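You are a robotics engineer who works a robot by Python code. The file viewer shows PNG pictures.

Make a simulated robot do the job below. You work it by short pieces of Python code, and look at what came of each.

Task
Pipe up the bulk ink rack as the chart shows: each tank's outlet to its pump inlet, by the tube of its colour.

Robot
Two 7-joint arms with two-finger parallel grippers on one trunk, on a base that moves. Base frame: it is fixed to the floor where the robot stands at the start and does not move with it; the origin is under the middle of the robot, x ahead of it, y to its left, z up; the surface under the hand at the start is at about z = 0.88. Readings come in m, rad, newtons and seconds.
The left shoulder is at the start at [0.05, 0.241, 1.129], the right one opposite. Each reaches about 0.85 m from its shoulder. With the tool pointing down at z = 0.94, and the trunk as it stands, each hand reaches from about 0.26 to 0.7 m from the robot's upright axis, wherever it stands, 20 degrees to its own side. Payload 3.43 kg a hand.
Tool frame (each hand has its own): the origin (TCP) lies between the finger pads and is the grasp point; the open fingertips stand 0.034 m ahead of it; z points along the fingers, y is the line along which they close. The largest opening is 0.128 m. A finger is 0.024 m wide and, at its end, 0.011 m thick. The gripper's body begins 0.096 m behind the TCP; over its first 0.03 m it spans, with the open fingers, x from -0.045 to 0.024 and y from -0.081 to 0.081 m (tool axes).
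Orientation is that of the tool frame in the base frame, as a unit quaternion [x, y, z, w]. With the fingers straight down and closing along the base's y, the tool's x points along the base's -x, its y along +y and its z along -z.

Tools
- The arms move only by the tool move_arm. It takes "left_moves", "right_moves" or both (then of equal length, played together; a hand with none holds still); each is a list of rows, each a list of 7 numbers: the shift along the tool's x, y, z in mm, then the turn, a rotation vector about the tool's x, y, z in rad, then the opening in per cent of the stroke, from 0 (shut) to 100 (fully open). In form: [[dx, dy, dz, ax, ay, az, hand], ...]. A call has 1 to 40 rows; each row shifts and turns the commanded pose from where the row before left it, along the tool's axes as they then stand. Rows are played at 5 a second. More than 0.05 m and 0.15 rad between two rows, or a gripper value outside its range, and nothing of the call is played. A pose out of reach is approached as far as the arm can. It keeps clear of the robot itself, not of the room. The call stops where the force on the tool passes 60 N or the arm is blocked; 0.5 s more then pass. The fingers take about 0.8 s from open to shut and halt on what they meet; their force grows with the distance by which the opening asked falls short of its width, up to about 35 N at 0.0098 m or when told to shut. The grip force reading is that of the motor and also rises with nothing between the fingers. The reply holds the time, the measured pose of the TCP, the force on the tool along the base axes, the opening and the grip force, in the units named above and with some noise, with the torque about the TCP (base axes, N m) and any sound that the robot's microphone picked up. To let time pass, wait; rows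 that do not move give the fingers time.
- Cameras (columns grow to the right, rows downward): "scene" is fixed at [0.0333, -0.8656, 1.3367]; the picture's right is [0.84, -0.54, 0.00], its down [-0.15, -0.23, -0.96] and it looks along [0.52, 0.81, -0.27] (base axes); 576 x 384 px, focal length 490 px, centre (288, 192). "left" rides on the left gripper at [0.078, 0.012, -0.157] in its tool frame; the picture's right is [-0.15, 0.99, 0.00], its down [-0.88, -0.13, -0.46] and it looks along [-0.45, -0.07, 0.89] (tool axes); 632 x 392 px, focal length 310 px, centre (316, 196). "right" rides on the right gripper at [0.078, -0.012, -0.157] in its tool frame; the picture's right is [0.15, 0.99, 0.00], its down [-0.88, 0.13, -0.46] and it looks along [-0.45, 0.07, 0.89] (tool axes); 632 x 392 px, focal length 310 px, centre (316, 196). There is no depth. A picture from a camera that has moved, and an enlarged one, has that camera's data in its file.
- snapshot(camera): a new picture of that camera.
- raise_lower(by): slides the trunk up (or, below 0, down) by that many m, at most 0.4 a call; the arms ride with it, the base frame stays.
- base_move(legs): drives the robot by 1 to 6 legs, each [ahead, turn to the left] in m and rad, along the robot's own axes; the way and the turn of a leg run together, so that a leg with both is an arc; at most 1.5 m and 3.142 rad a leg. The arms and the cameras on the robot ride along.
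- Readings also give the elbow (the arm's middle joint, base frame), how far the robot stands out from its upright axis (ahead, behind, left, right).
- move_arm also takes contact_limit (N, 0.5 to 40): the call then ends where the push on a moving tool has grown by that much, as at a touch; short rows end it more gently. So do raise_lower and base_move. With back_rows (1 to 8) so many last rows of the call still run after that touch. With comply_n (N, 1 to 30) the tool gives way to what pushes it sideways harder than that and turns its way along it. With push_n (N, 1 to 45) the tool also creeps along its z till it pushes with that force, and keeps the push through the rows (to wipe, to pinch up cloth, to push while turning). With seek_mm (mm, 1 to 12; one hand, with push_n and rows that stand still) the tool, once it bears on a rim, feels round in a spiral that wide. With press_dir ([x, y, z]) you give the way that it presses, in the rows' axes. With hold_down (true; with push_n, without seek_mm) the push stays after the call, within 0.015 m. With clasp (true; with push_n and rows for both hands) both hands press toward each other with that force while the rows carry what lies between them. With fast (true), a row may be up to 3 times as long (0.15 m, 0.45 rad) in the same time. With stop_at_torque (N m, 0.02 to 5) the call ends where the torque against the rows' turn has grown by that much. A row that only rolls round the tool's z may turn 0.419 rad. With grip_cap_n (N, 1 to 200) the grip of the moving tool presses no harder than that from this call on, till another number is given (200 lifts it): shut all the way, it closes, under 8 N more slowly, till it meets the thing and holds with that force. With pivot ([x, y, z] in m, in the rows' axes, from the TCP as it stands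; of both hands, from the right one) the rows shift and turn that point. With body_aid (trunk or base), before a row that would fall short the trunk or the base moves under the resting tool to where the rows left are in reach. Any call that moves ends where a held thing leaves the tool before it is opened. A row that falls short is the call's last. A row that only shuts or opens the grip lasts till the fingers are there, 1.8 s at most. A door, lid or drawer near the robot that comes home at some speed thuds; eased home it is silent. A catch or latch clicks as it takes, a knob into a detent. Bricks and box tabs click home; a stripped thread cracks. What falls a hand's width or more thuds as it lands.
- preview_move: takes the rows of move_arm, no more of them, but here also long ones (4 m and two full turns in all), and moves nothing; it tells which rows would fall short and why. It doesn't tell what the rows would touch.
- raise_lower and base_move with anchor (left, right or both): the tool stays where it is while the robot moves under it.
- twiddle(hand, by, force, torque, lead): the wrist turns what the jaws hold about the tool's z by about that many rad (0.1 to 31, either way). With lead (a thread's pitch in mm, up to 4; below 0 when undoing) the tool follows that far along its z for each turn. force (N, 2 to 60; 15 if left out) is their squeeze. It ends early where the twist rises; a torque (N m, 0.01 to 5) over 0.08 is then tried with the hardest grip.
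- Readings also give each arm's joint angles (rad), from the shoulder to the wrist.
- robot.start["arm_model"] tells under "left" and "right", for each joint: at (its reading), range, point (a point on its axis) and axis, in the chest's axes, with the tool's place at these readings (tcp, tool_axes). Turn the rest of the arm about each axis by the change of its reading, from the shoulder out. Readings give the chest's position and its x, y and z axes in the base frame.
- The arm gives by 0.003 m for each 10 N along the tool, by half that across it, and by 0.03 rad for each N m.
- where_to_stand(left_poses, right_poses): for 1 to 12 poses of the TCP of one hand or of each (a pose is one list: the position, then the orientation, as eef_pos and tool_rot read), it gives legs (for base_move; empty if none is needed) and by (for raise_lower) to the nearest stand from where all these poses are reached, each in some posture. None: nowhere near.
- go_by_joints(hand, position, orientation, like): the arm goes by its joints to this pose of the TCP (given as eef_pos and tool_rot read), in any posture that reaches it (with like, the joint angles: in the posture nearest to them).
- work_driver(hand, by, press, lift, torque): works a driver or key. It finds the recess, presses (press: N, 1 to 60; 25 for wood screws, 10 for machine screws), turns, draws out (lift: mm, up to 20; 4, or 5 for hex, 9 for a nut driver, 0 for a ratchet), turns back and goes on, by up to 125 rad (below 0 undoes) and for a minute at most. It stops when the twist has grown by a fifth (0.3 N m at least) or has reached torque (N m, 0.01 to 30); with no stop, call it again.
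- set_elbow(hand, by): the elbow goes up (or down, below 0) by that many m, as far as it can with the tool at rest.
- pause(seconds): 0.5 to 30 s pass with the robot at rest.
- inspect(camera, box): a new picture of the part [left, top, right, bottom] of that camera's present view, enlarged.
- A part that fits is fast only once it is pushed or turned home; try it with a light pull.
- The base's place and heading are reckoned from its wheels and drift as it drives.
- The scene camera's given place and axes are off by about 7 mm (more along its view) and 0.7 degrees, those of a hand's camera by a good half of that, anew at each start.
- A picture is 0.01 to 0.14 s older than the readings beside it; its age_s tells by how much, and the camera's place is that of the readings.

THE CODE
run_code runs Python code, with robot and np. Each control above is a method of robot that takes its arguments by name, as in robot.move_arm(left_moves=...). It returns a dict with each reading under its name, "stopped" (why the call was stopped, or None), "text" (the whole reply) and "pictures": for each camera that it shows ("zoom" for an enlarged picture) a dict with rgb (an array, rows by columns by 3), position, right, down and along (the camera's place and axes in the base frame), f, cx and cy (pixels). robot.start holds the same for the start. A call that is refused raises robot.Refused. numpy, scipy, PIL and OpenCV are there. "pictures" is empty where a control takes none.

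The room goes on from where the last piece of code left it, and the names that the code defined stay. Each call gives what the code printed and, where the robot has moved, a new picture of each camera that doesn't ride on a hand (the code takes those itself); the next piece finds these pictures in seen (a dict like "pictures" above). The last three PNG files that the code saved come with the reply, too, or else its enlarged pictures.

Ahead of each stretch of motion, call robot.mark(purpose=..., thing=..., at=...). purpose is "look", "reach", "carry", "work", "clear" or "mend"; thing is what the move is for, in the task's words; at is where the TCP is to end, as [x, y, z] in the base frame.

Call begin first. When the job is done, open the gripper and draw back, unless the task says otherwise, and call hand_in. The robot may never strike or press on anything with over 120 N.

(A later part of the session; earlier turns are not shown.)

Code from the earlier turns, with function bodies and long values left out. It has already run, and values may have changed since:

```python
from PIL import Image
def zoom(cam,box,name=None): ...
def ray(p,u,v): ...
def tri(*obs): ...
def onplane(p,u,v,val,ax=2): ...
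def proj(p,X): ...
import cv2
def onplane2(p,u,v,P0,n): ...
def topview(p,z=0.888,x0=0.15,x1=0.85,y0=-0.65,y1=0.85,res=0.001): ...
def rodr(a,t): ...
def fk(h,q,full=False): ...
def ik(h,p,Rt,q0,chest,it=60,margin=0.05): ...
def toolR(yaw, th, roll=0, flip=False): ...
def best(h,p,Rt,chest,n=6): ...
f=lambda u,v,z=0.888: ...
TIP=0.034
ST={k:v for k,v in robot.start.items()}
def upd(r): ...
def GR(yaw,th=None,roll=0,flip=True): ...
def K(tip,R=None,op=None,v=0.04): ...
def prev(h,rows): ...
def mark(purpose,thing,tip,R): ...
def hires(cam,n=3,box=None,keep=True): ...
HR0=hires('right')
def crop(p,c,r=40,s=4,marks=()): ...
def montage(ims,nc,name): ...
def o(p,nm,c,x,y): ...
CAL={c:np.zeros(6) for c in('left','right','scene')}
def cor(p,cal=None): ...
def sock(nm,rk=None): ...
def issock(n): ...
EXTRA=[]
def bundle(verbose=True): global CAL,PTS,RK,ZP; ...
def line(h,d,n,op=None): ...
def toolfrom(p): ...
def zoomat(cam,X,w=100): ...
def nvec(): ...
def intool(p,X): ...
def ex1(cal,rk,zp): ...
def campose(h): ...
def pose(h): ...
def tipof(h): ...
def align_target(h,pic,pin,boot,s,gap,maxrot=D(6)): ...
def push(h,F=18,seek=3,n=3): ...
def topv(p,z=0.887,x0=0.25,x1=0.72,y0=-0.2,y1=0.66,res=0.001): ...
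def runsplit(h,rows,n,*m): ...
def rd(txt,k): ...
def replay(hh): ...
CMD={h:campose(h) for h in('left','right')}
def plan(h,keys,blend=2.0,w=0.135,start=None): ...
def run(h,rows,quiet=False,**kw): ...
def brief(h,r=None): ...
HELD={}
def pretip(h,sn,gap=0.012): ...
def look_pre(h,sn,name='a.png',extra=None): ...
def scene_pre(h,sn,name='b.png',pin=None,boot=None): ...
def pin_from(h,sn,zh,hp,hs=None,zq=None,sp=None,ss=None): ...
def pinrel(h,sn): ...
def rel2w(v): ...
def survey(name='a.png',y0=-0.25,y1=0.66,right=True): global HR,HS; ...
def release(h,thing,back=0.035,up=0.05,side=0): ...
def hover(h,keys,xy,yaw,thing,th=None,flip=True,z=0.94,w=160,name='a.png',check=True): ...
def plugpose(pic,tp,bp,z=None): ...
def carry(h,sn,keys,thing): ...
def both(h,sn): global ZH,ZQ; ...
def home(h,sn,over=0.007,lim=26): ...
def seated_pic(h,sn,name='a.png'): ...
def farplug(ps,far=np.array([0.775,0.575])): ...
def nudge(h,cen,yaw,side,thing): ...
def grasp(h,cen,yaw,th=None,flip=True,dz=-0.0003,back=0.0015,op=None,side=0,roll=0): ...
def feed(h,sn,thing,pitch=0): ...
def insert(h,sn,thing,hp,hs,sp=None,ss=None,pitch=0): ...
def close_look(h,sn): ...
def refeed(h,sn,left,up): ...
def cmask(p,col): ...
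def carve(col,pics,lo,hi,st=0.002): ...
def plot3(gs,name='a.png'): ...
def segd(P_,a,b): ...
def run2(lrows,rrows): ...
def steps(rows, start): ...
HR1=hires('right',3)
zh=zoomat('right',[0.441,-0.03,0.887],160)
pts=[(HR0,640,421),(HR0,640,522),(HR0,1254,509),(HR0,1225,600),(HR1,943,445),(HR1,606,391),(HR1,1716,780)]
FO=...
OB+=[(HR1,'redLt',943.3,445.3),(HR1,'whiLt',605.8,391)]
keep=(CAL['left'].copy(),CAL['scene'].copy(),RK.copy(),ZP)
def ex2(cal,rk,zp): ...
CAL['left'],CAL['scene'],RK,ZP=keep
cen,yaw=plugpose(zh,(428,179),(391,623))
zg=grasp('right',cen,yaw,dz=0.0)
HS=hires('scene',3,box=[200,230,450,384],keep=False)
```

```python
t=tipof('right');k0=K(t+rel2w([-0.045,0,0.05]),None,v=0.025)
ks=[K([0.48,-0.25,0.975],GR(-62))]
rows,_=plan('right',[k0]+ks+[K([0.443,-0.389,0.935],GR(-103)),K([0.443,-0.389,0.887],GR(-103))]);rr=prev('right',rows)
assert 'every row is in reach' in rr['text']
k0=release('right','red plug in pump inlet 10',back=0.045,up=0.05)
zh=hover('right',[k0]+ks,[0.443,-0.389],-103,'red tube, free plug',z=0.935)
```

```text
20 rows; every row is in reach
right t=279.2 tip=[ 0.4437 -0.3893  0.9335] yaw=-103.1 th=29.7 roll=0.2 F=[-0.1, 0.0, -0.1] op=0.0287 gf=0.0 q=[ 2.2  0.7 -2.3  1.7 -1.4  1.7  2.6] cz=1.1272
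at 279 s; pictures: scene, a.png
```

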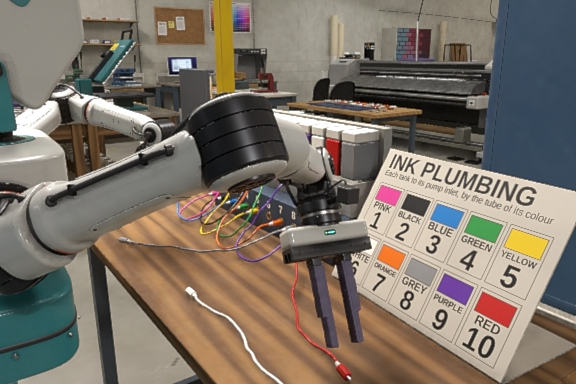

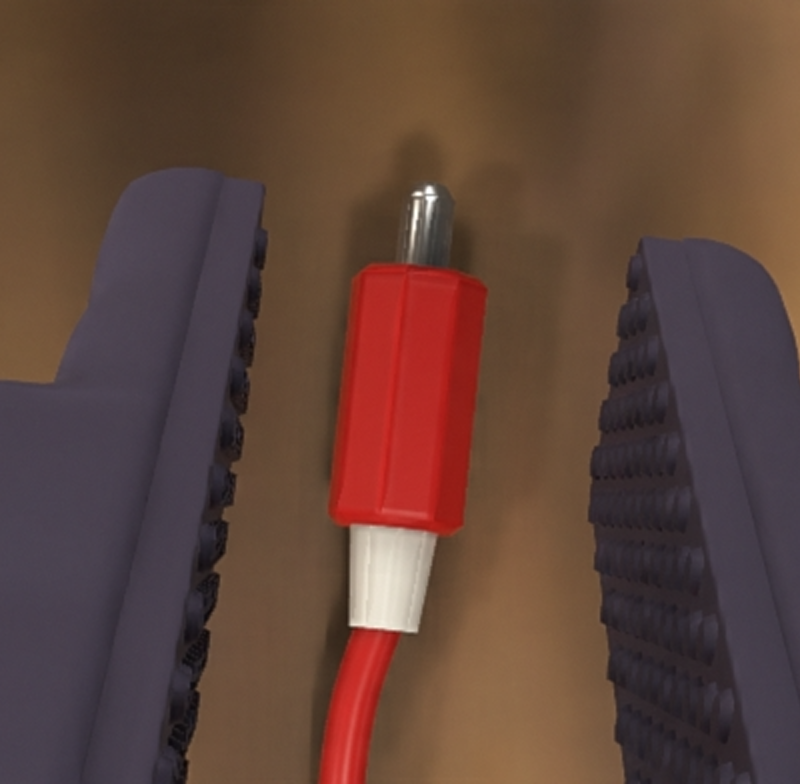

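```python
cen,yaw=plugpose(zh,(430,184),(383,629))
zg=grasp('right',cen,yaw,dz=0.0)
carry('right','T9',lambda t,tp:[K(t+[0.003,0.015,0.05],GR(yaw+8),v=0.025),K([0.49,-0.15,1.02],GR(-40)),K(tp-nvec()*0.055+[0,-0.008,0.012],GR(-2),v=0.035)],'red tube to the red tank outlet')
```

```text
plug [ 0.4426 -0.3889  0.8866] -101.7 len 0.045
right t=281.5 tip=[ 0.4423 -0.3882  0.887 ] yaw=-101.7 th=30.0 roll=0.3 F=[1.2, 0.3, -0.1] op=0.0122 gf=35.2 q=[ 2.1  0.8 -2.3  1.8 -1.5  1.6  2.6] cz=1.1272
e1 [-0.8265 -1.4306 -0.5967] tip err [-0.5497 -0.7333  0.1946] held [ 0.019  -0.      0.0465]
right t=286.0 tip=[0.6861 0.0176 1.0323] yaw=1.9 th=30.0 roll=0.3 F=[0.2, 0.2, 0.7] op=0.0122 gf=34.7 q=[ 1.9 -0.1 -1.8  0.8 -1.6  1.3  0.8] cz=1.1296
pred pin,boot,sock [[250.0, 195.0], [170.0, 815.0], [257.0, 52.0]]
scene pred [[297.0, 211.0], [25.0, 265.0], [357.0, 210.0]]
at 286 s; pictures: scene, a.png
```

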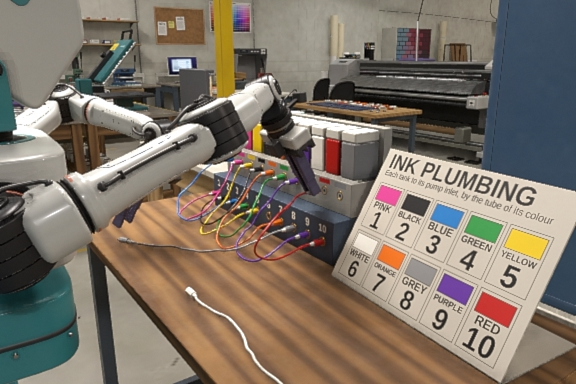

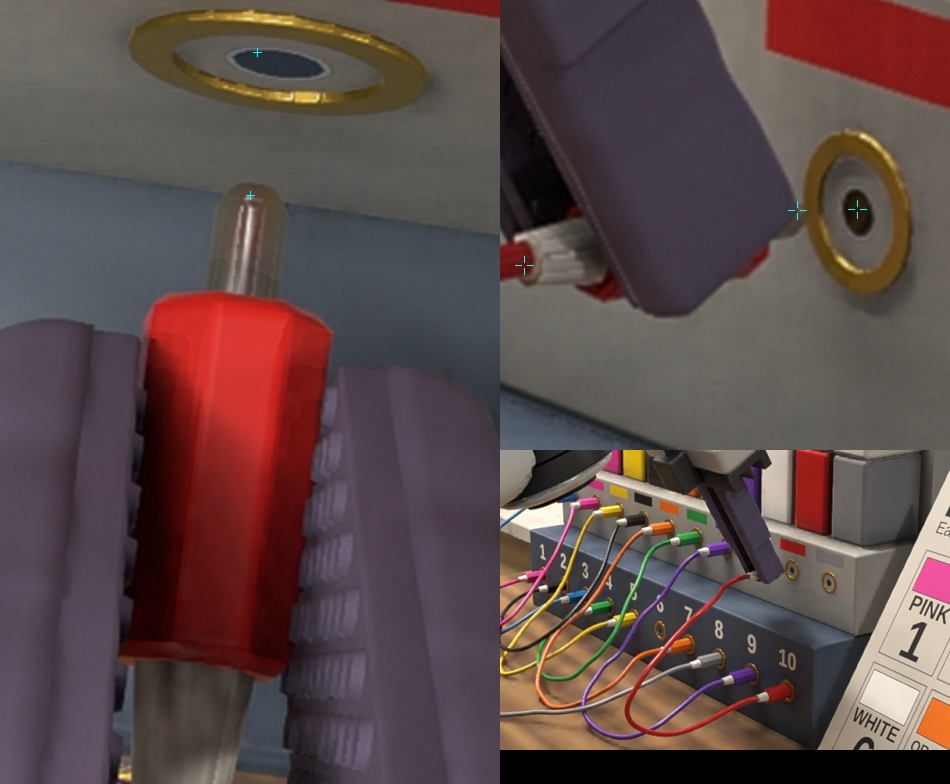

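```python
ok=insert('right','T9','red plug into the red tank outlet',(253,186),(279,63),(303,218),(358,212))
zhl=zoomat('left',[0.323,0.335,0.887],160);Image.fromarray(cv2.resize(zhl['rgb'],None,fx=2,fy=2,interpolation=cv2.INTER_CUBIC)[:,232:1032]).save('b.png')
```

```text
pin rel sock: along -9.4 left 0.7 up 0.5
at mouth [-1.8786  0.8916 -1.2168]
fed [ 3.5324  0.5186 -0.2217] [-3.3, -1.3, -0.6] 
right t=290.6 tip=[0.7063 0.0172 1.0311] yaw=1.7 th=29.0 roll=0.5 F=[-13.6, -3.6, -0.3] op=0.0122 gf=34.9 q=[ 1.9 -0.2 -1.8  0.5 -1.5  1.3  0.7] cz=1.1289
  >> heard: snap
home [10.7208 -0.3913 -1.175 ]
SNAP
at 291 s; pictures: scene, a.png, b.png
```

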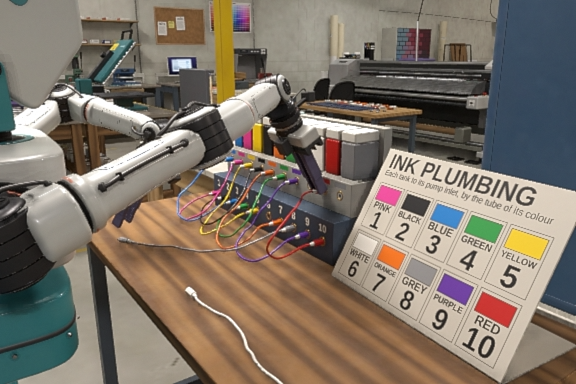

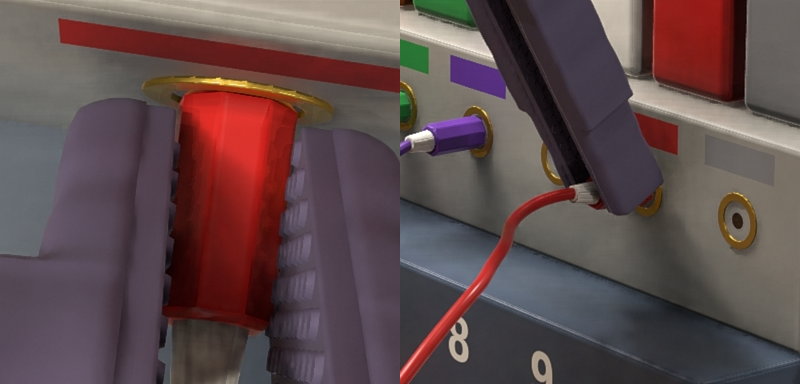

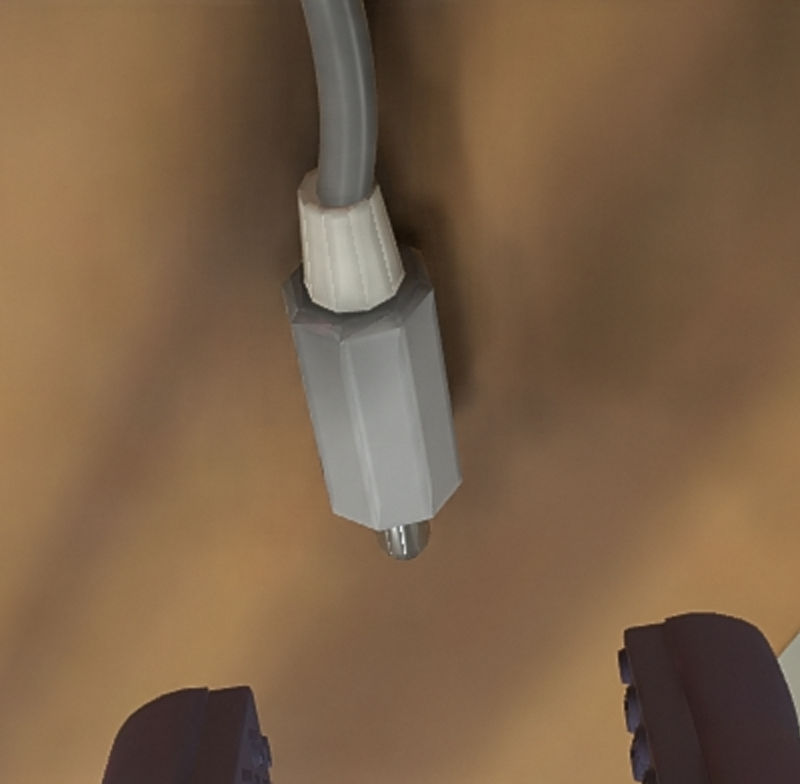

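```python
t=tipof('right');k0=K(t+rel2w([-0.04,0,0.045]),None,v=0.025);ch=np.array(ST['chest position']);cs=cor(HS)
for tip,yw,th in (([0.42,-0.30,1.22],0,35),([0.46,-0.30,1.23],0,45),([0.44,-0.32,1.24],-15,40)):
    rows,ps=plan('right',[k0,K(tip,GR(yw,th))]);print(tip,yw,th,end=' ');prev('right',rows)
    q=np.array(ST['right_joint angles'])
    for p,R in ps: q,e=ik('right',p,R,q,ch,it=12)
    pts=fk('right',q,True)[2]+ch;print(np.round(q,1),pts[3],pts[5],[np.round(proj(cs,X)/3) for X in(pts[3],pts[5],tip)])
```

```text
[0.42, -0.3, 1.22] 0 35 16 rows; every row is in reach
[ 2.5  1.1 -1.5  1.9 -1.3  1.8  0.9] [ 0.1476 -0.5063  1.2566] [ 0.2651 -0.3001  1.4411] [array([157., 168.]), array([185., -38.]), array([297., 142.])]
[0.46, -0.3, 1.23] 0 45 15 rows; every row is in reach
[ 2.4  1.1 -1.5  2.  -1.5  1.7  0.9] [ 0.1486 -0.5115  1.2443] [ 0.269  -0.3001  1.4209] [array([162., 184.]), array([189., -18.]), array([320., 133.])]
[0.44, -0.32, 1.24] -15 40 16 rows; every row is in reach
[ 2.5  1.  -1.6  1.9 -1.5  1.9  1.1] [ 0.1517 -0.4931  1.2783] [ 0.2723 -0.2752  1.4468] [array([155., 137.]), array([183., -39.]), array([317., 129.])]
at 291 s; pictures: scene
```

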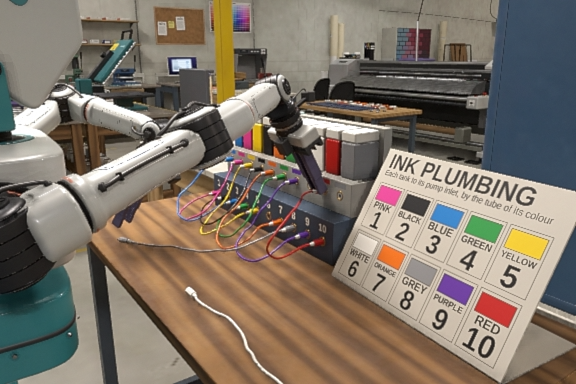

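```python
park=K([0.43,-0.24,1.29],GR(0,38))
rows,ps=plan('right',[k0,park]);rr=prev('right',rows);assert 'every row is in reach' in rr['text']
k0=release('right','red plug in the red tank outlet',back=0.04,up=0.045)
mark('clear','right hand away from the rack',park['tip'],park['R'])
rows,ps=plan('right',[k0,park]);run('right',rows)
zh=zoomat('left',[0.323,0.335,0.887],160);Image.fromarray(cv2.resize(zh['rgb'],None,fx=2,fy=2,interpolation=cv2.INTER_CUBIC)[:,232:1032]).save('a.png')
cen,yaw=plugpose(zh,(406,551),(341,186))
zs=zoomat('scene',cen,96);print(proj(cor(zs),cen))
```

```text
15 rows; every row is in reach
right t=295.2 tip=[ 0.4294 -0.2398  1.288 ] yaw=0.3 th=38.3 roll=0.0 F=[-0.1, -1.1, 0.6] op=0.0282 gf=0.0 q=[ 2.6  0.8 -1.5  1.7 -1.3  1.8  0.9] cz=1.128
plug [0.3254 0.335  0.8866] 123.7 len 0.045
[290.3    195.2253]
at 295 s; pictures: scene, a.png
```

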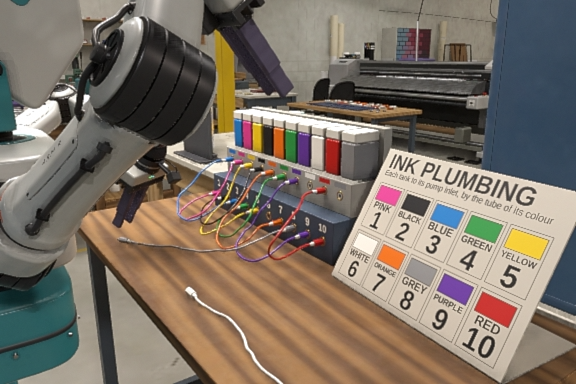

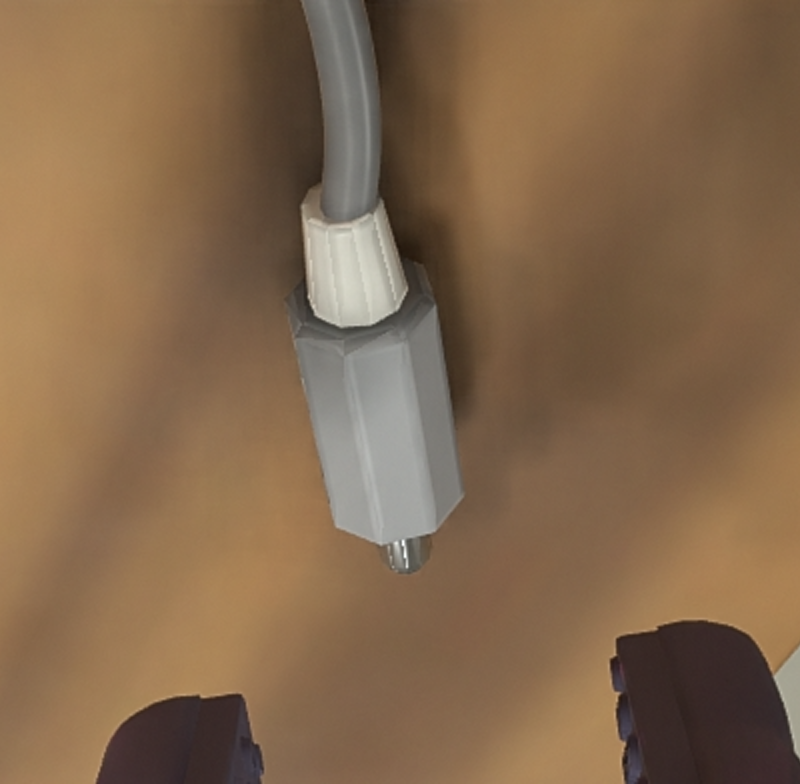

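```python
cen,yaw=plugpose(zh,(409,565),(344,200))
Rf=GR(np.degrees(RK[3]),flip=False)
ks=lambda t,tp:[K(t+[0.012,-0.01,0.04],GR(yaw-10,26,0,False),v=0.025),K([0.44,0.19,0.99],GR(62,24,0,False)),K([0.55,0.0,1.055],GR(15,30,0,False)),K(tp-nvec()*0.04+[0,0.0,0.012],Rf,v=0.035)]
t0=np.r_[cen[:2],0.887];tp=sock('T10')-nvec()*0.034
rows,_=plan('left',[K(t0,GR(yaw,flip=False))]+ks(t0,tp)+[K(tp+nvec()*0.028,Rf)]);rr=prev('left',rows);assert 'every row is in reach' in rr['text']
mark('reach','grey tube, free plug',t0,GR(yaw,flip=False))
zg=grasp('left',cen,yaw,flip=False);Image.fromarray(zg['rgb']).save('b.png')
carry('left','T10',ks,'grey tube to the grey tank outlet')
```

```text
plug [0.3244 0.3365 0.8866] 123.7 len 0.0456
23 rows; left hand would fall short: row 22, 23 (row 22: the arm would meet the robot's body; short by 0.004 m and 0.0 rad; the last pose is in reach with the trunk moved by 0.1 m; with body_aid the robot looks for a place from which the rows are in reach)
Traceback (most recent call last):
  File "code99", line 5, in <module>
    rows,_=plan('left',[K(t0,GR(yaw,flip=False))]+ks(t0,tp)+[K(tp+nvec()*0.028,Rf)]);rr=prev('left',rows);assert 'every row is in reach' in rr['text']
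                                                                                                                 ^^^^^^^^^^^^^^^^^^^^^^^^^^^^^^^^^^^^^
AssertionError
at 295 s; pictures: scene
```

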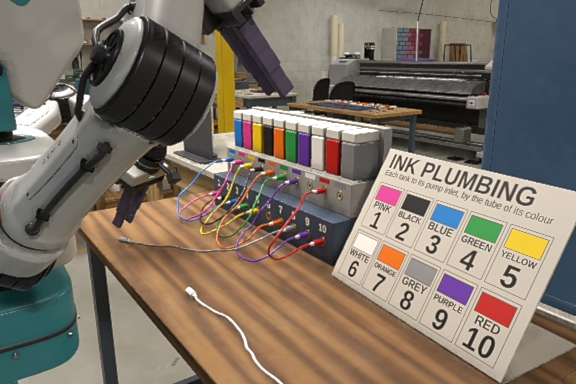

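```python
def pretip(h,sn,gap=0.012):
    H=HELD[h];R=GR(np.degrees(RK[3]),H['th'],H.get('roll',0),H['flip']);p=sock(sn)-nvec()*gap-R@H['pin'];return p+TIP*R[:,2],R
Rf=GR(np.degrees(RK[3]),None,-12,False);print(Rf[:,2])
ks=lambda t,tp:[K(t+[0.012,-0.01,0.04],GR(yaw-10,26,0,False),v=0.025),K([0.44,0.19,0.99],GR(62,24,-4,False)),K([0.55,0.0,1.055],GR(15,30,-10,False)),K(tp-nvec()*0.04+[0,0.0,0.012],Rf,v=0.035)]
rows,_=plan('left',[K(t0,GR(yaw,flip=False))]+ks(t0,tp)+[K(tp+nvec()*0.032,Rf)]);rr=prev('left',rows);assert 'every row is in reach' in rr['text']
mark('reach','grey tube, free plug',t0,GR(yaw,flip=False))
zg=grasp('left',cen,yaw,flip=False);Image.fromarray(zg['rgb']).save('b.png');HELD['left']['roll']=-12
carry('left','T10',ks,'grey tube to the grey tank outlet')
```

```text
[ 0.5052 -0.1649 -0.8471]
23 rows; every row is in reach
left t=297.5 tip=[0.3265 0.3357 0.8869] yaw=123.5 th=30.1 roll=-0.1 F=[0.6, 0.2, -0.7] op=0.0126 gf=34.9 q=[ 2.   0.9 -2.1  2.  -1.4  1.8  0.1] cz=1.128
e1 [ 0.2581 -0.742   1.8837] tip err [1.2523 0.4931 0.3804] held [-0.0199  0.      0.047 ]
left t=302.4 tip=[ 0.6888 -0.0365  1.0307] yaw=1.9 th=29.9 roll=-12.2 F=[0.7, 0.8, 1.0] op=0.0126 gf=34.6 q=[ 1.9  0.  -1.6  0.9 -1.6  1.2 -2.1] cz=1.1274
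pred pin,boot,sock [[250.0, 535.0], [179.0, 160.0], [254.0, 592.0]]
scene pred [[299.0, 209.0], [22.0, 267.0], [355.0, 201.0]]
at 302 s; pictures: scene, b.png, a.png
```

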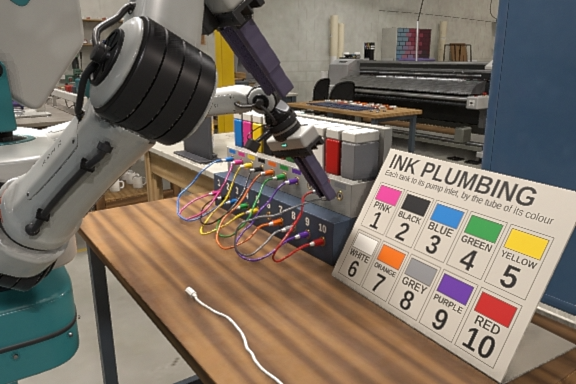

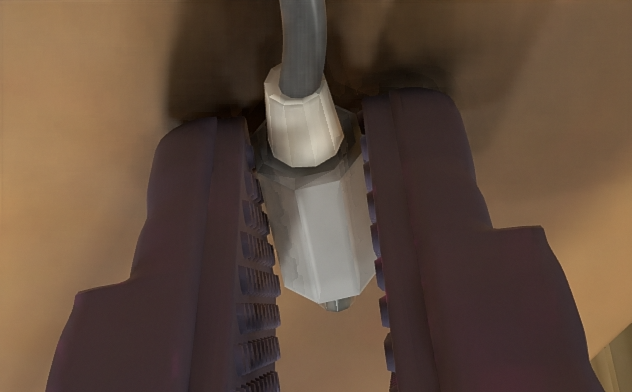

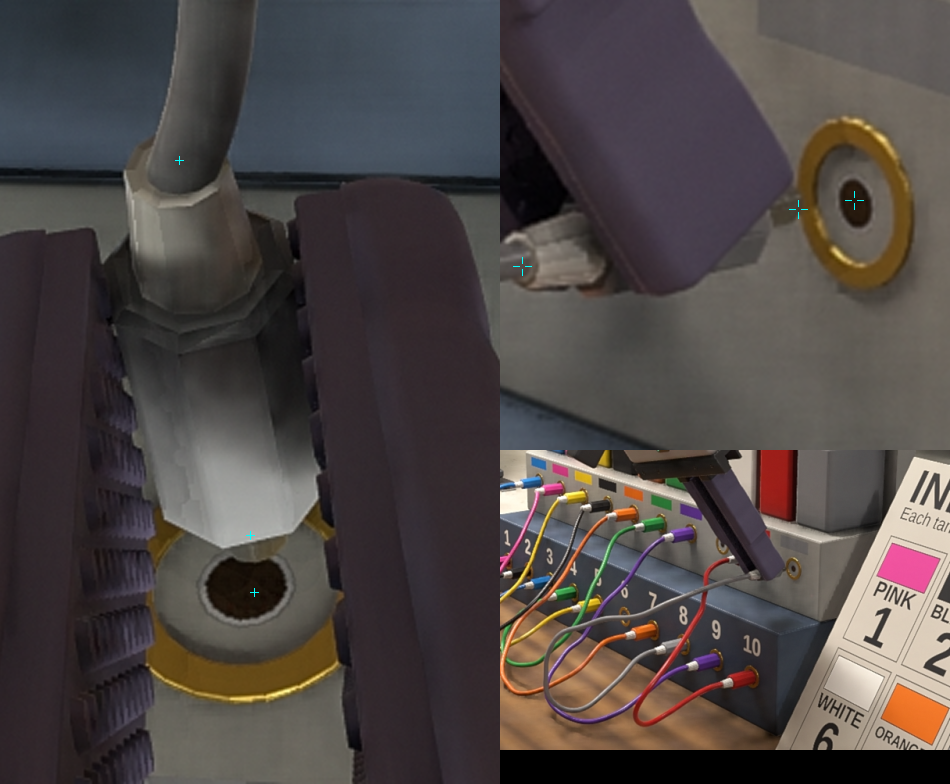

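```python
ok=insert('left','T10','grey plug into the grey tank outlet',(257,540),(245,589),(303,207),(356,203))
survey('b.png',y0=-0.55,y1=0.45,right=False)
```

```text
pin rel sock: along -7.7 left 1.8 up 0.2
at mouth [-4.0735  0.9112  0.2364]
fed [ 1.2769 -1.5397  1.0332] [-2.9, 0.3, -0.6] 
left t=306.8 tip=[ 0.7071 -0.0396  1.0314] yaw=2.1 th=28.7 roll=-12.0 F=[-17.4, 4.7, -1.0] op=0.0126 gf=35.0 q=[ 1.8 -0.1 -1.6  0.6 -1.6  1.3 -2.3] cz=1.1293
  >> heard: snap
home [10.4584 -1.923   0.4382]
SNAP
at 307 s; pictures: scene, a.png, b.png
```

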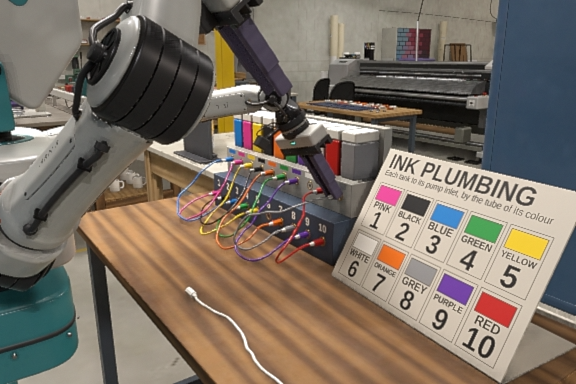

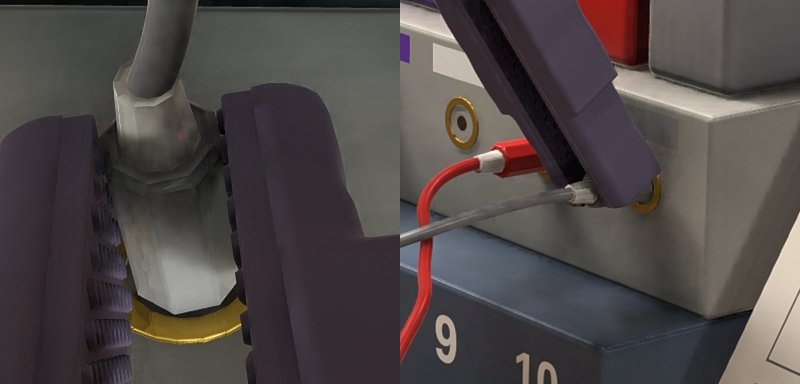

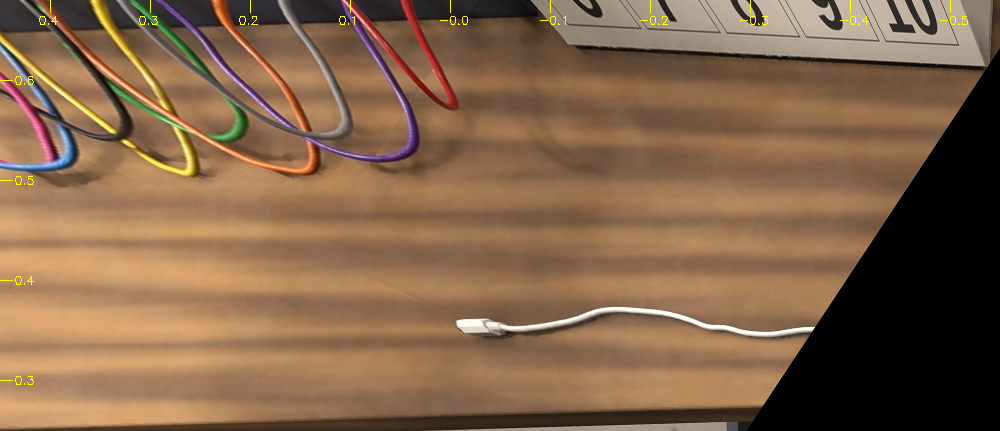

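```python
t=tipof('left');k0=K(t+rel2w([-0.04,0.005,0.045]),None,v=0.025)
for yw,th,ro in ((88,30,0),(88,25,0),(80,30,0),(88,30,5)):
    keys=[k0,K([0.46,-0.03,1.0],GR(50,th-5,0,False)),K([0.353,-0.027,0.93],GR(yw,th,ro,False),v=0.03)]
    rows,ps=plan('left',keys+[K([0.353,-0.027,0.887],GR(yw,th,ro,False))]);print(yw,th,ro,len(rows),robot.preview_move(left_moves=rows)['text'][:200])
    q=np.array(ST['left_joint angles'])
    for p,R in ps: q,e=ik('left',p,R,q,ch,it=12)
    print(np.round(q,2),e)
```

```text
88 30 0 17 every row is in reach
[ 1.93 -0.34 -1.94  1.34 -1.14  1.72 -0.07] 2.0778834421270025e-16
88 25 0 17 every row is in reach
[ 1.94 -0.26 -1.92  1.43 -1.15  1.64 -0.05] 2.348021696548861e-16
80 30 0 17 every row is in reach
[ 1.95 -0.34 -1.93  1.41 -1.19  1.7  -0.14] 1.808970735243171e-16
88 30 5 17 every row is in reach
[ 1.9  -0.34 -1.95  1.27 -1.1   1.76 -0.16] 1.5140879045592544e-16
at 307 s; pictures: scene
```

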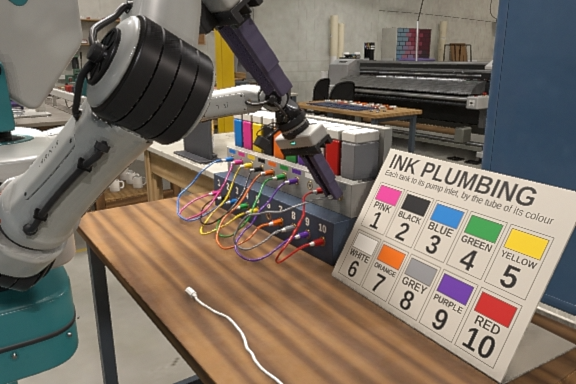

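```python
k0=release('left','grey plug in the grey tank outlet',back=0.04,up=0.045,side=0.005)
zh=hover('left',[k0,K([0.47,-0.02,0.995],GR(45,26,0,False))],[0.353,-0.027],88,'white tube, left plug',flip=False,z=0.93)
HS=hires('scene',4,box=[170,150,340,270],keep=False);HR=hires('right',3,keep=False)
Image.fromarray(HS['rgb'][600:1080,680:1360]).save('b.png')
Image.fromarray(cv2.resize(HR['rgb'],None,fx=0.5,fy=0.5,interpolation=cv2.INTER_AREA)).save('c.png')
```

```text
left t=311.8 tip=[ 0.3526 -0.0263  0.9286] yaw=88.1 th=29.7 roll=-0.3 F=[-0.6, -0.6, 0.7] op=0.0284 gf=0.0 q=[ 1.9 -0.3 -1.8  1.3 -1.2  1.9 -0. ] cz=1.129
at 312 s; pictures: scene, a.png, b.png, c.png
```

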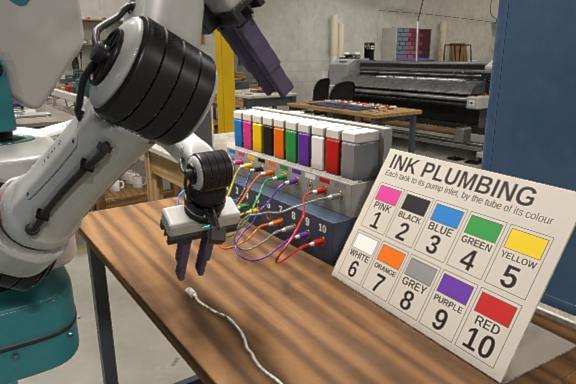

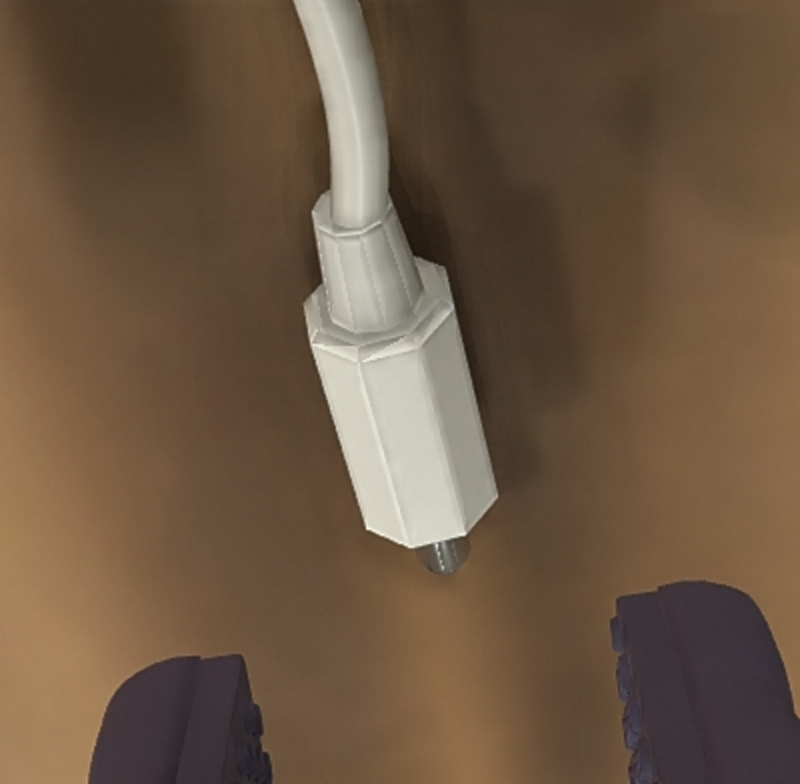

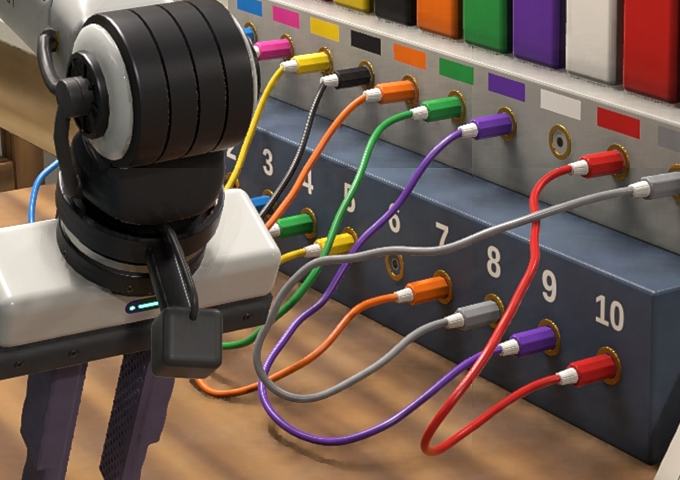

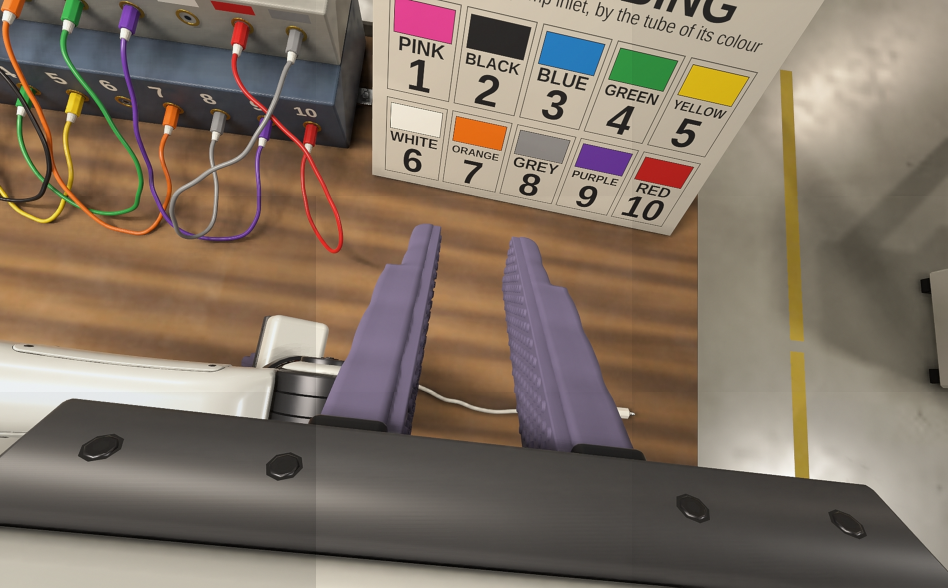

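```python
gs={c:carve(c,[HS,HR],(0.46,0.0,0.88),(0.675,0.30,1.05)) for c in('green','purple','orange')}
plot3(gs)
for c,g in gs.items():
    print(c)
    for x in np.arange(0.66,0.49,-0.02):
        m=g[np.abs(g[:,0]-x)<0.003]
        if len(m):
            m=m[m[:,2]>m[:,2].max()-0.012];print('  ',np.round(m.mean(0),3),len(m),np.round(np.ptp(m[:,1]),3))
```

```text
green
   [0.66  0.183 1.026] 28 0.012
   [0.64  0.169 1.02 ] 29 0.012
   [0.621 0.152 1.005] 14 0.008
   [0.6   0.144 0.982] 29 0.01
   [0.581 0.126 0.976] 7 0.006
   [0.558 0.103 0.998] 2 0.002
   [0.54  0.091 1.003] 35 0.01
purple
   [0.66  0.131 1.015] 26 0.01
   [0.64  0.128 0.999] 28 0.01
   [0.62  0.133 0.976] 25 0.01
   [0.601 0.13  0.964] 9 0.006
   [0.581 0.126 0.943] 12 0.006
   [0.56  0.129 0.924] 25 0.01
   [0.54  0.119 0.913] 29 0.01
   [0.518 0.089 0.911] 2 0.002
   [0.499 0.006 0.979] 19 0.012
orange
   [0.66  0.244 1.017] 32 0.012
   [0.641 0.239 1.002] 14 0.01
   [0.621 0.232 0.985] 10 0.01
   [0.6   0.232 0.961] 32 0.014
   [0.58  0.122 0.912] 35 0.012
   [0.56  0.123 0.901] 37 0.012
   [0.538 0.14  0.884] 1 0.0
   [0.518 0.035 1.048] 6 0.006
   [0.502 0.05  1.022] 1 0.0
at 312 s; pictures: a.png
```

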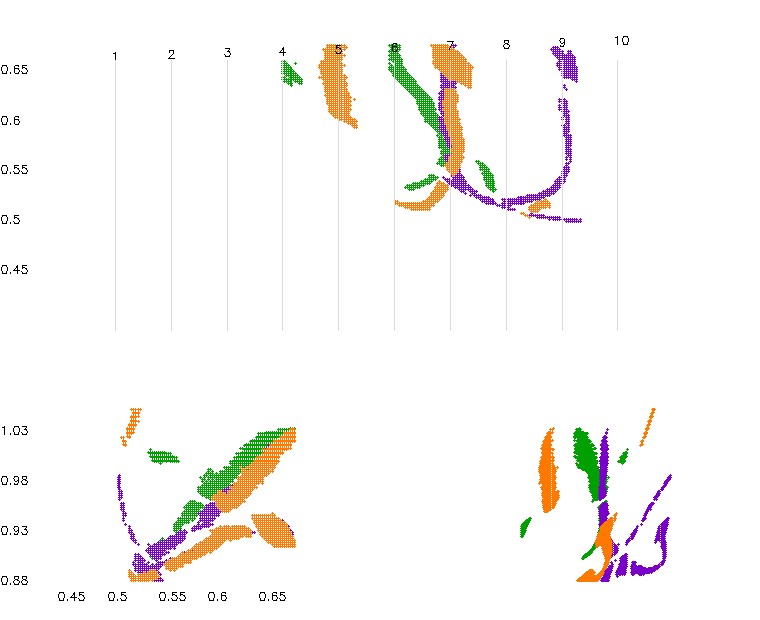

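```python
cen,yaw=plugpose(zh,(446,565),(352,208))
zg=grasp('left',cen,yaw,flip=False)
B=lambda y,th=None:GR(y,th,0,False)
carry('left','P6',lambda t,tp:[K(t+[0.005,0.015,0.04],B(yaw-4,28),v=0.025),K([0.435,0.15,0.975],B(42,26),v=0.035),K([0.525,0.19,0.985],B(6),v=0.03),K([0.595,0.19,0.953],B(2),v=0.03)],'white tube to pump inlet 6')
w1=zoomat('left',sock('P6')-nvec()*0.03,300);Image.fromarray(w1['rgb'][::-1,::-1]).save('b.png')
```

```text
plug [ 0.3534 -0.0258  0.8866] 91.5 len 0.0453
left t=313.8 tip=[ 0.3547 -0.0275  0.8868] yaw=91.5 th=30.0 roll=0.2 F=[0.2, -0.2, 0.9] op=0.0128 gf=35.0 q=[ 1.8 -0.3 -1.8  1.3 -1.3  1.9  0. ] cz=1.1293
e1 [ 1.2715 -0.1471  0.5194] tip err [ 1.2312 -0.1685  0.2951] held [-0.0199  0.      0.0469]
left t=318.0 tip=[0.6307 0.1844 0.9309] yaw=1.9 th=30.2 roll=0.3 F=[-0.5, 0.1, 0.9] op=0.0127 gf=34.9 q=[ 1.8  0.6 -1.9  1.6 -1.8  1.2 -2. ] cz=1.1288
pred pin,boot,sock [[250.0, 527.0], [179.0, 151.0], [262.0, 586.0]]
scene pred [[296.0, 209.0], [32.0, 268.0], [353.0, 201.0]]
at 318 s; pictures: scene, a.png, b.png
```

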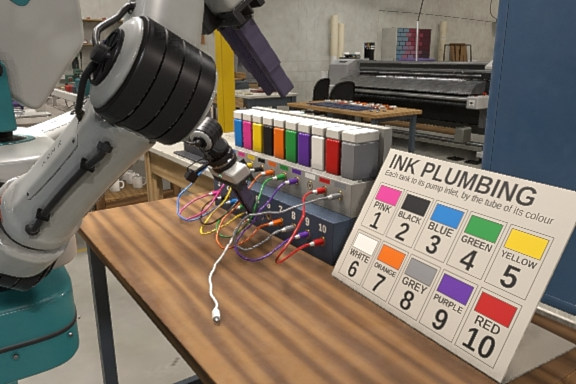

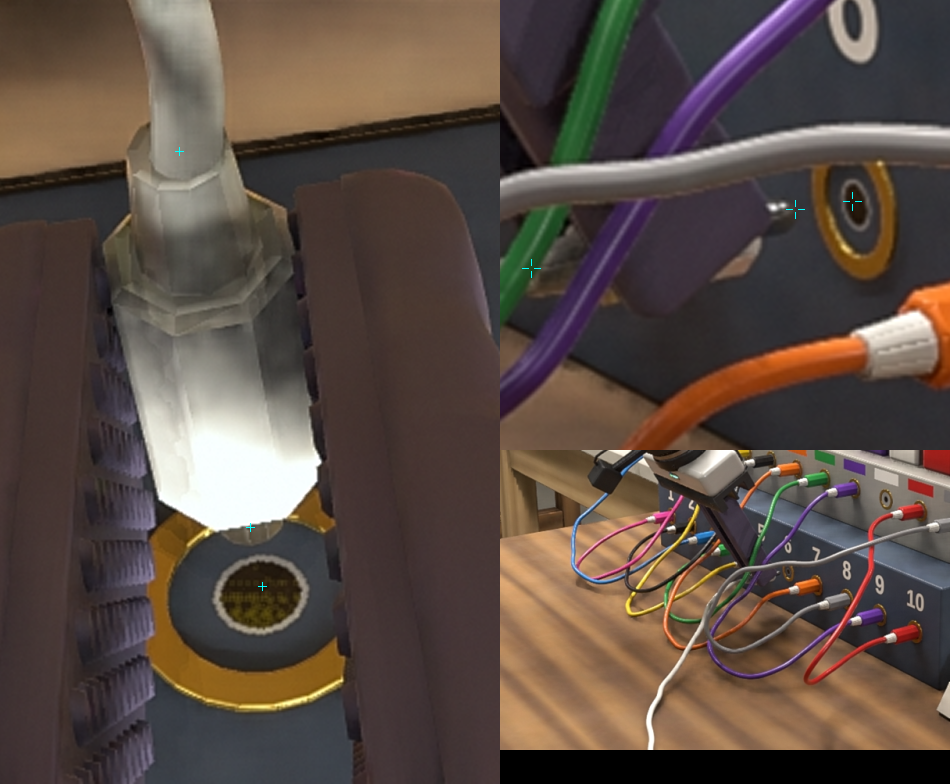

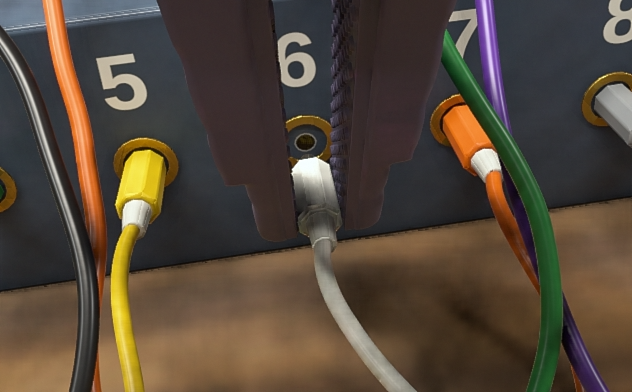

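```python
ok=insert('left','P6','white plug into pump inlet 6',(249,523),(260,594),(295,214),(354,204))
survey('b.png',y0=-0.35,y1=0.35)
```

```text
pin rel sock: along -10.8 left 0.2 up 0.2
at mouth [-4.5614  0.0578 -1.4976]
fed [0.7834 0.2907 0.2652] [-3.4, 0.1, 0.0] 
left t=322.2 tip=[0.651  0.1849 0.9314] yaw=1.7 th=28.6 roll=0.3 F=[-19.7, 1.7, 0.1] op=0.0127 gf=34.9 q=[ 1.8  0.6 -1.8  1.5 -1.8  1.2 -2.2] cz=1.1291
  >> heard: snap
home [ 9.435  -0.0129  0.029 ]
SNAP
at 322 s; pictures: scene, a.png, b.png
```

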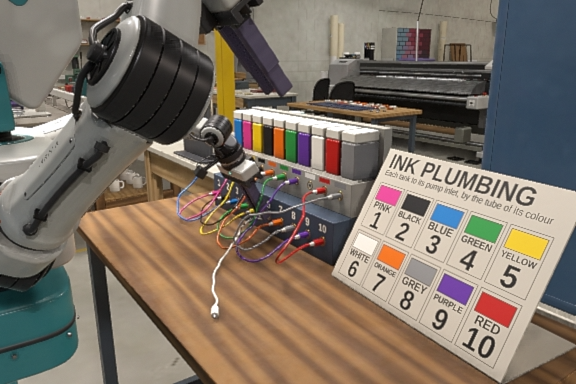

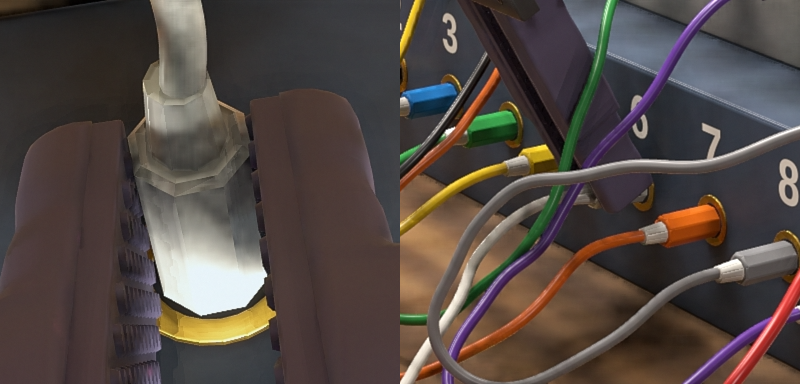

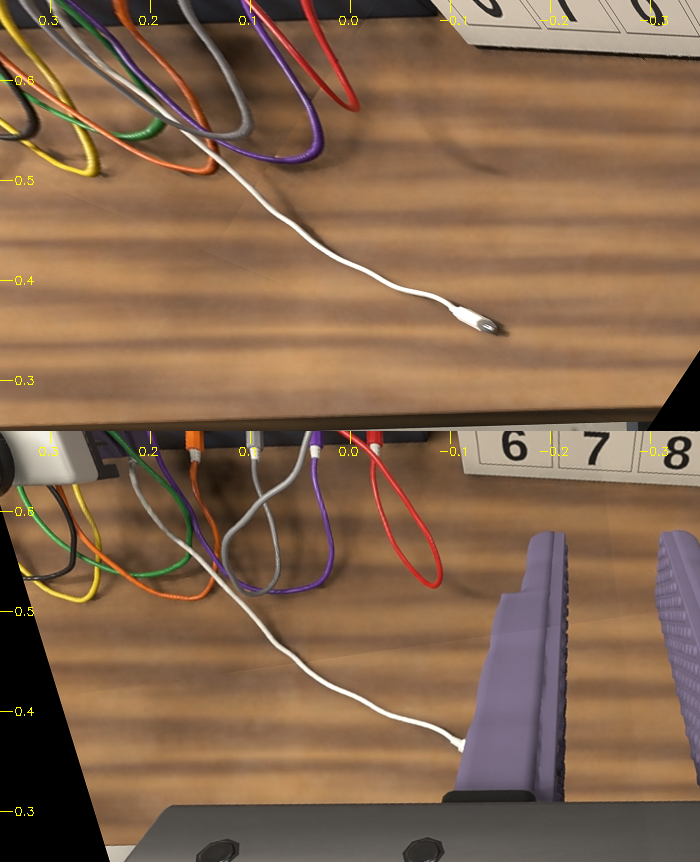

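```python
t=tipof('left');k0=K(t+rel2w([-0.06,0.004,0.07]),None,v=0.025)
ks=[K([0.52,0.17,1.02],B(8,20)),K([0.41,0.0,0.98],GR(-135,12))]
rows,_=plan('left',[k0]+ks+[K([0.36,-0.124,0.935],GR(-119)),K([0.36,-0.124,0.887],GR(-119))]);rr=prev('left',rows)
assert 'every row is in reach' in rr['text']
k0=release('left','white plug in pump inlet 6',back=0.06,up=0.07,side=0.004)
zh=hover('left',[k0]+ks,[0.36,-0.124],-119,'white tube, free plug',z=0.935)
```

```text
19 rows; every row is in reach
left t=327.4 tip=[ 0.367  -0.1243  0.931 ] yaw=-118.9 th=29.7 roll=-1.2 F=[0.0, 0.9, -0.9] op=0.0287 gf=0.1 q=[ 1.7  0.2 -1.7  1.6 -1.1  1.1 -0.8] cz=1.1291
at 327 s; pictures: scene, a.png
```

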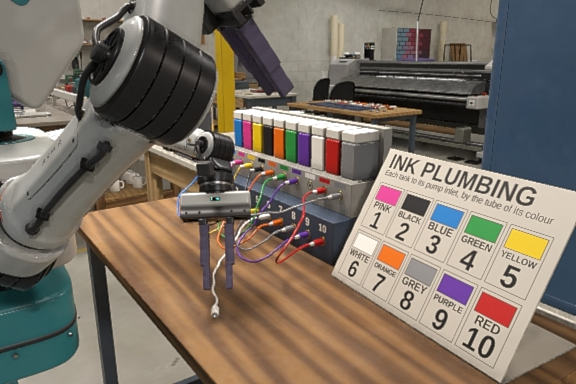

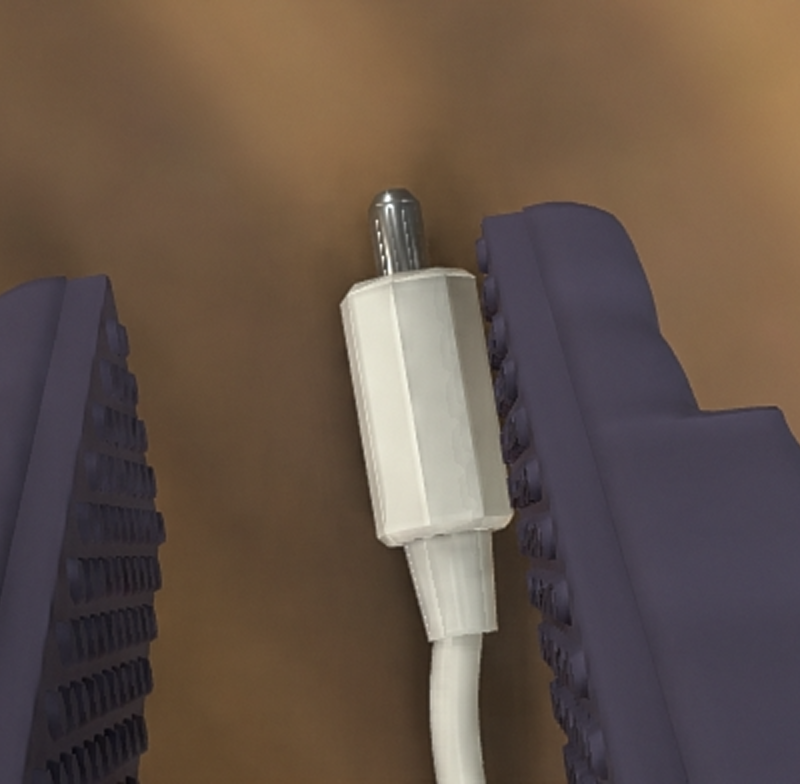

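```python
CMD['left']=campose('left')
cen,yaw=plugpose(zh,(393,190),(463,635))
zg=grasp('left',cen,yaw)
carry('left','T8',lambda t,tp:[K(t+[0.01,0.012,0.05],GR(yaw+8),v=0.025),K([0.49,-0.01,1.03],GR(-45)),K(tp-nvec()*0.055+[0,-0.003,0.022],GR(-2),v=0.035)],'white tube to the white tank outlet')
w1=zoomat('left',sock('T8')-nvec()*0.03,300);Image.fromarray(w1['rgb']).save('b.png')
```

```text
plug [ 0.359  -0.1218  0.8866] -117.7 len 0.0451
left t=329.4 tip=[ 0.3594 -0.1192  0.8865] yaw=-117.9 th=30.2 roll=0.1 F=[0.4, -0.4, 0.3] op=0.0125 gf=35.0 q=[ 1.7  0.2 -1.7  1.6 -1.1  1.  -0.8] cz=1.1291
e1 [0.9479 0.7396 1.9686] tip err [-0.3275  1.214   0.0021] held [ 0.0207 -0.      0.047 ]
left t=334.0 tip=[0.6822 0.0743 1.0299] yaw=1.9 th=30.1 roll=-0.4 F=[-0.2, -0.2, -0.7] op=0.0124 gf=34.7 q=[ 2.1  0.1 -2.1  1.1 -1.3  1.1  0.9] cz=1.1289
pred pin,boot,sock [[251.0, 201.0], [333.0, 816.0], [232.0, 47.0]]
scene pred [[296.0, 212.0], [28.0, 262.0], [362.0, 199.0]]
at 334 s; pictures: scene, a.png, b.png
```

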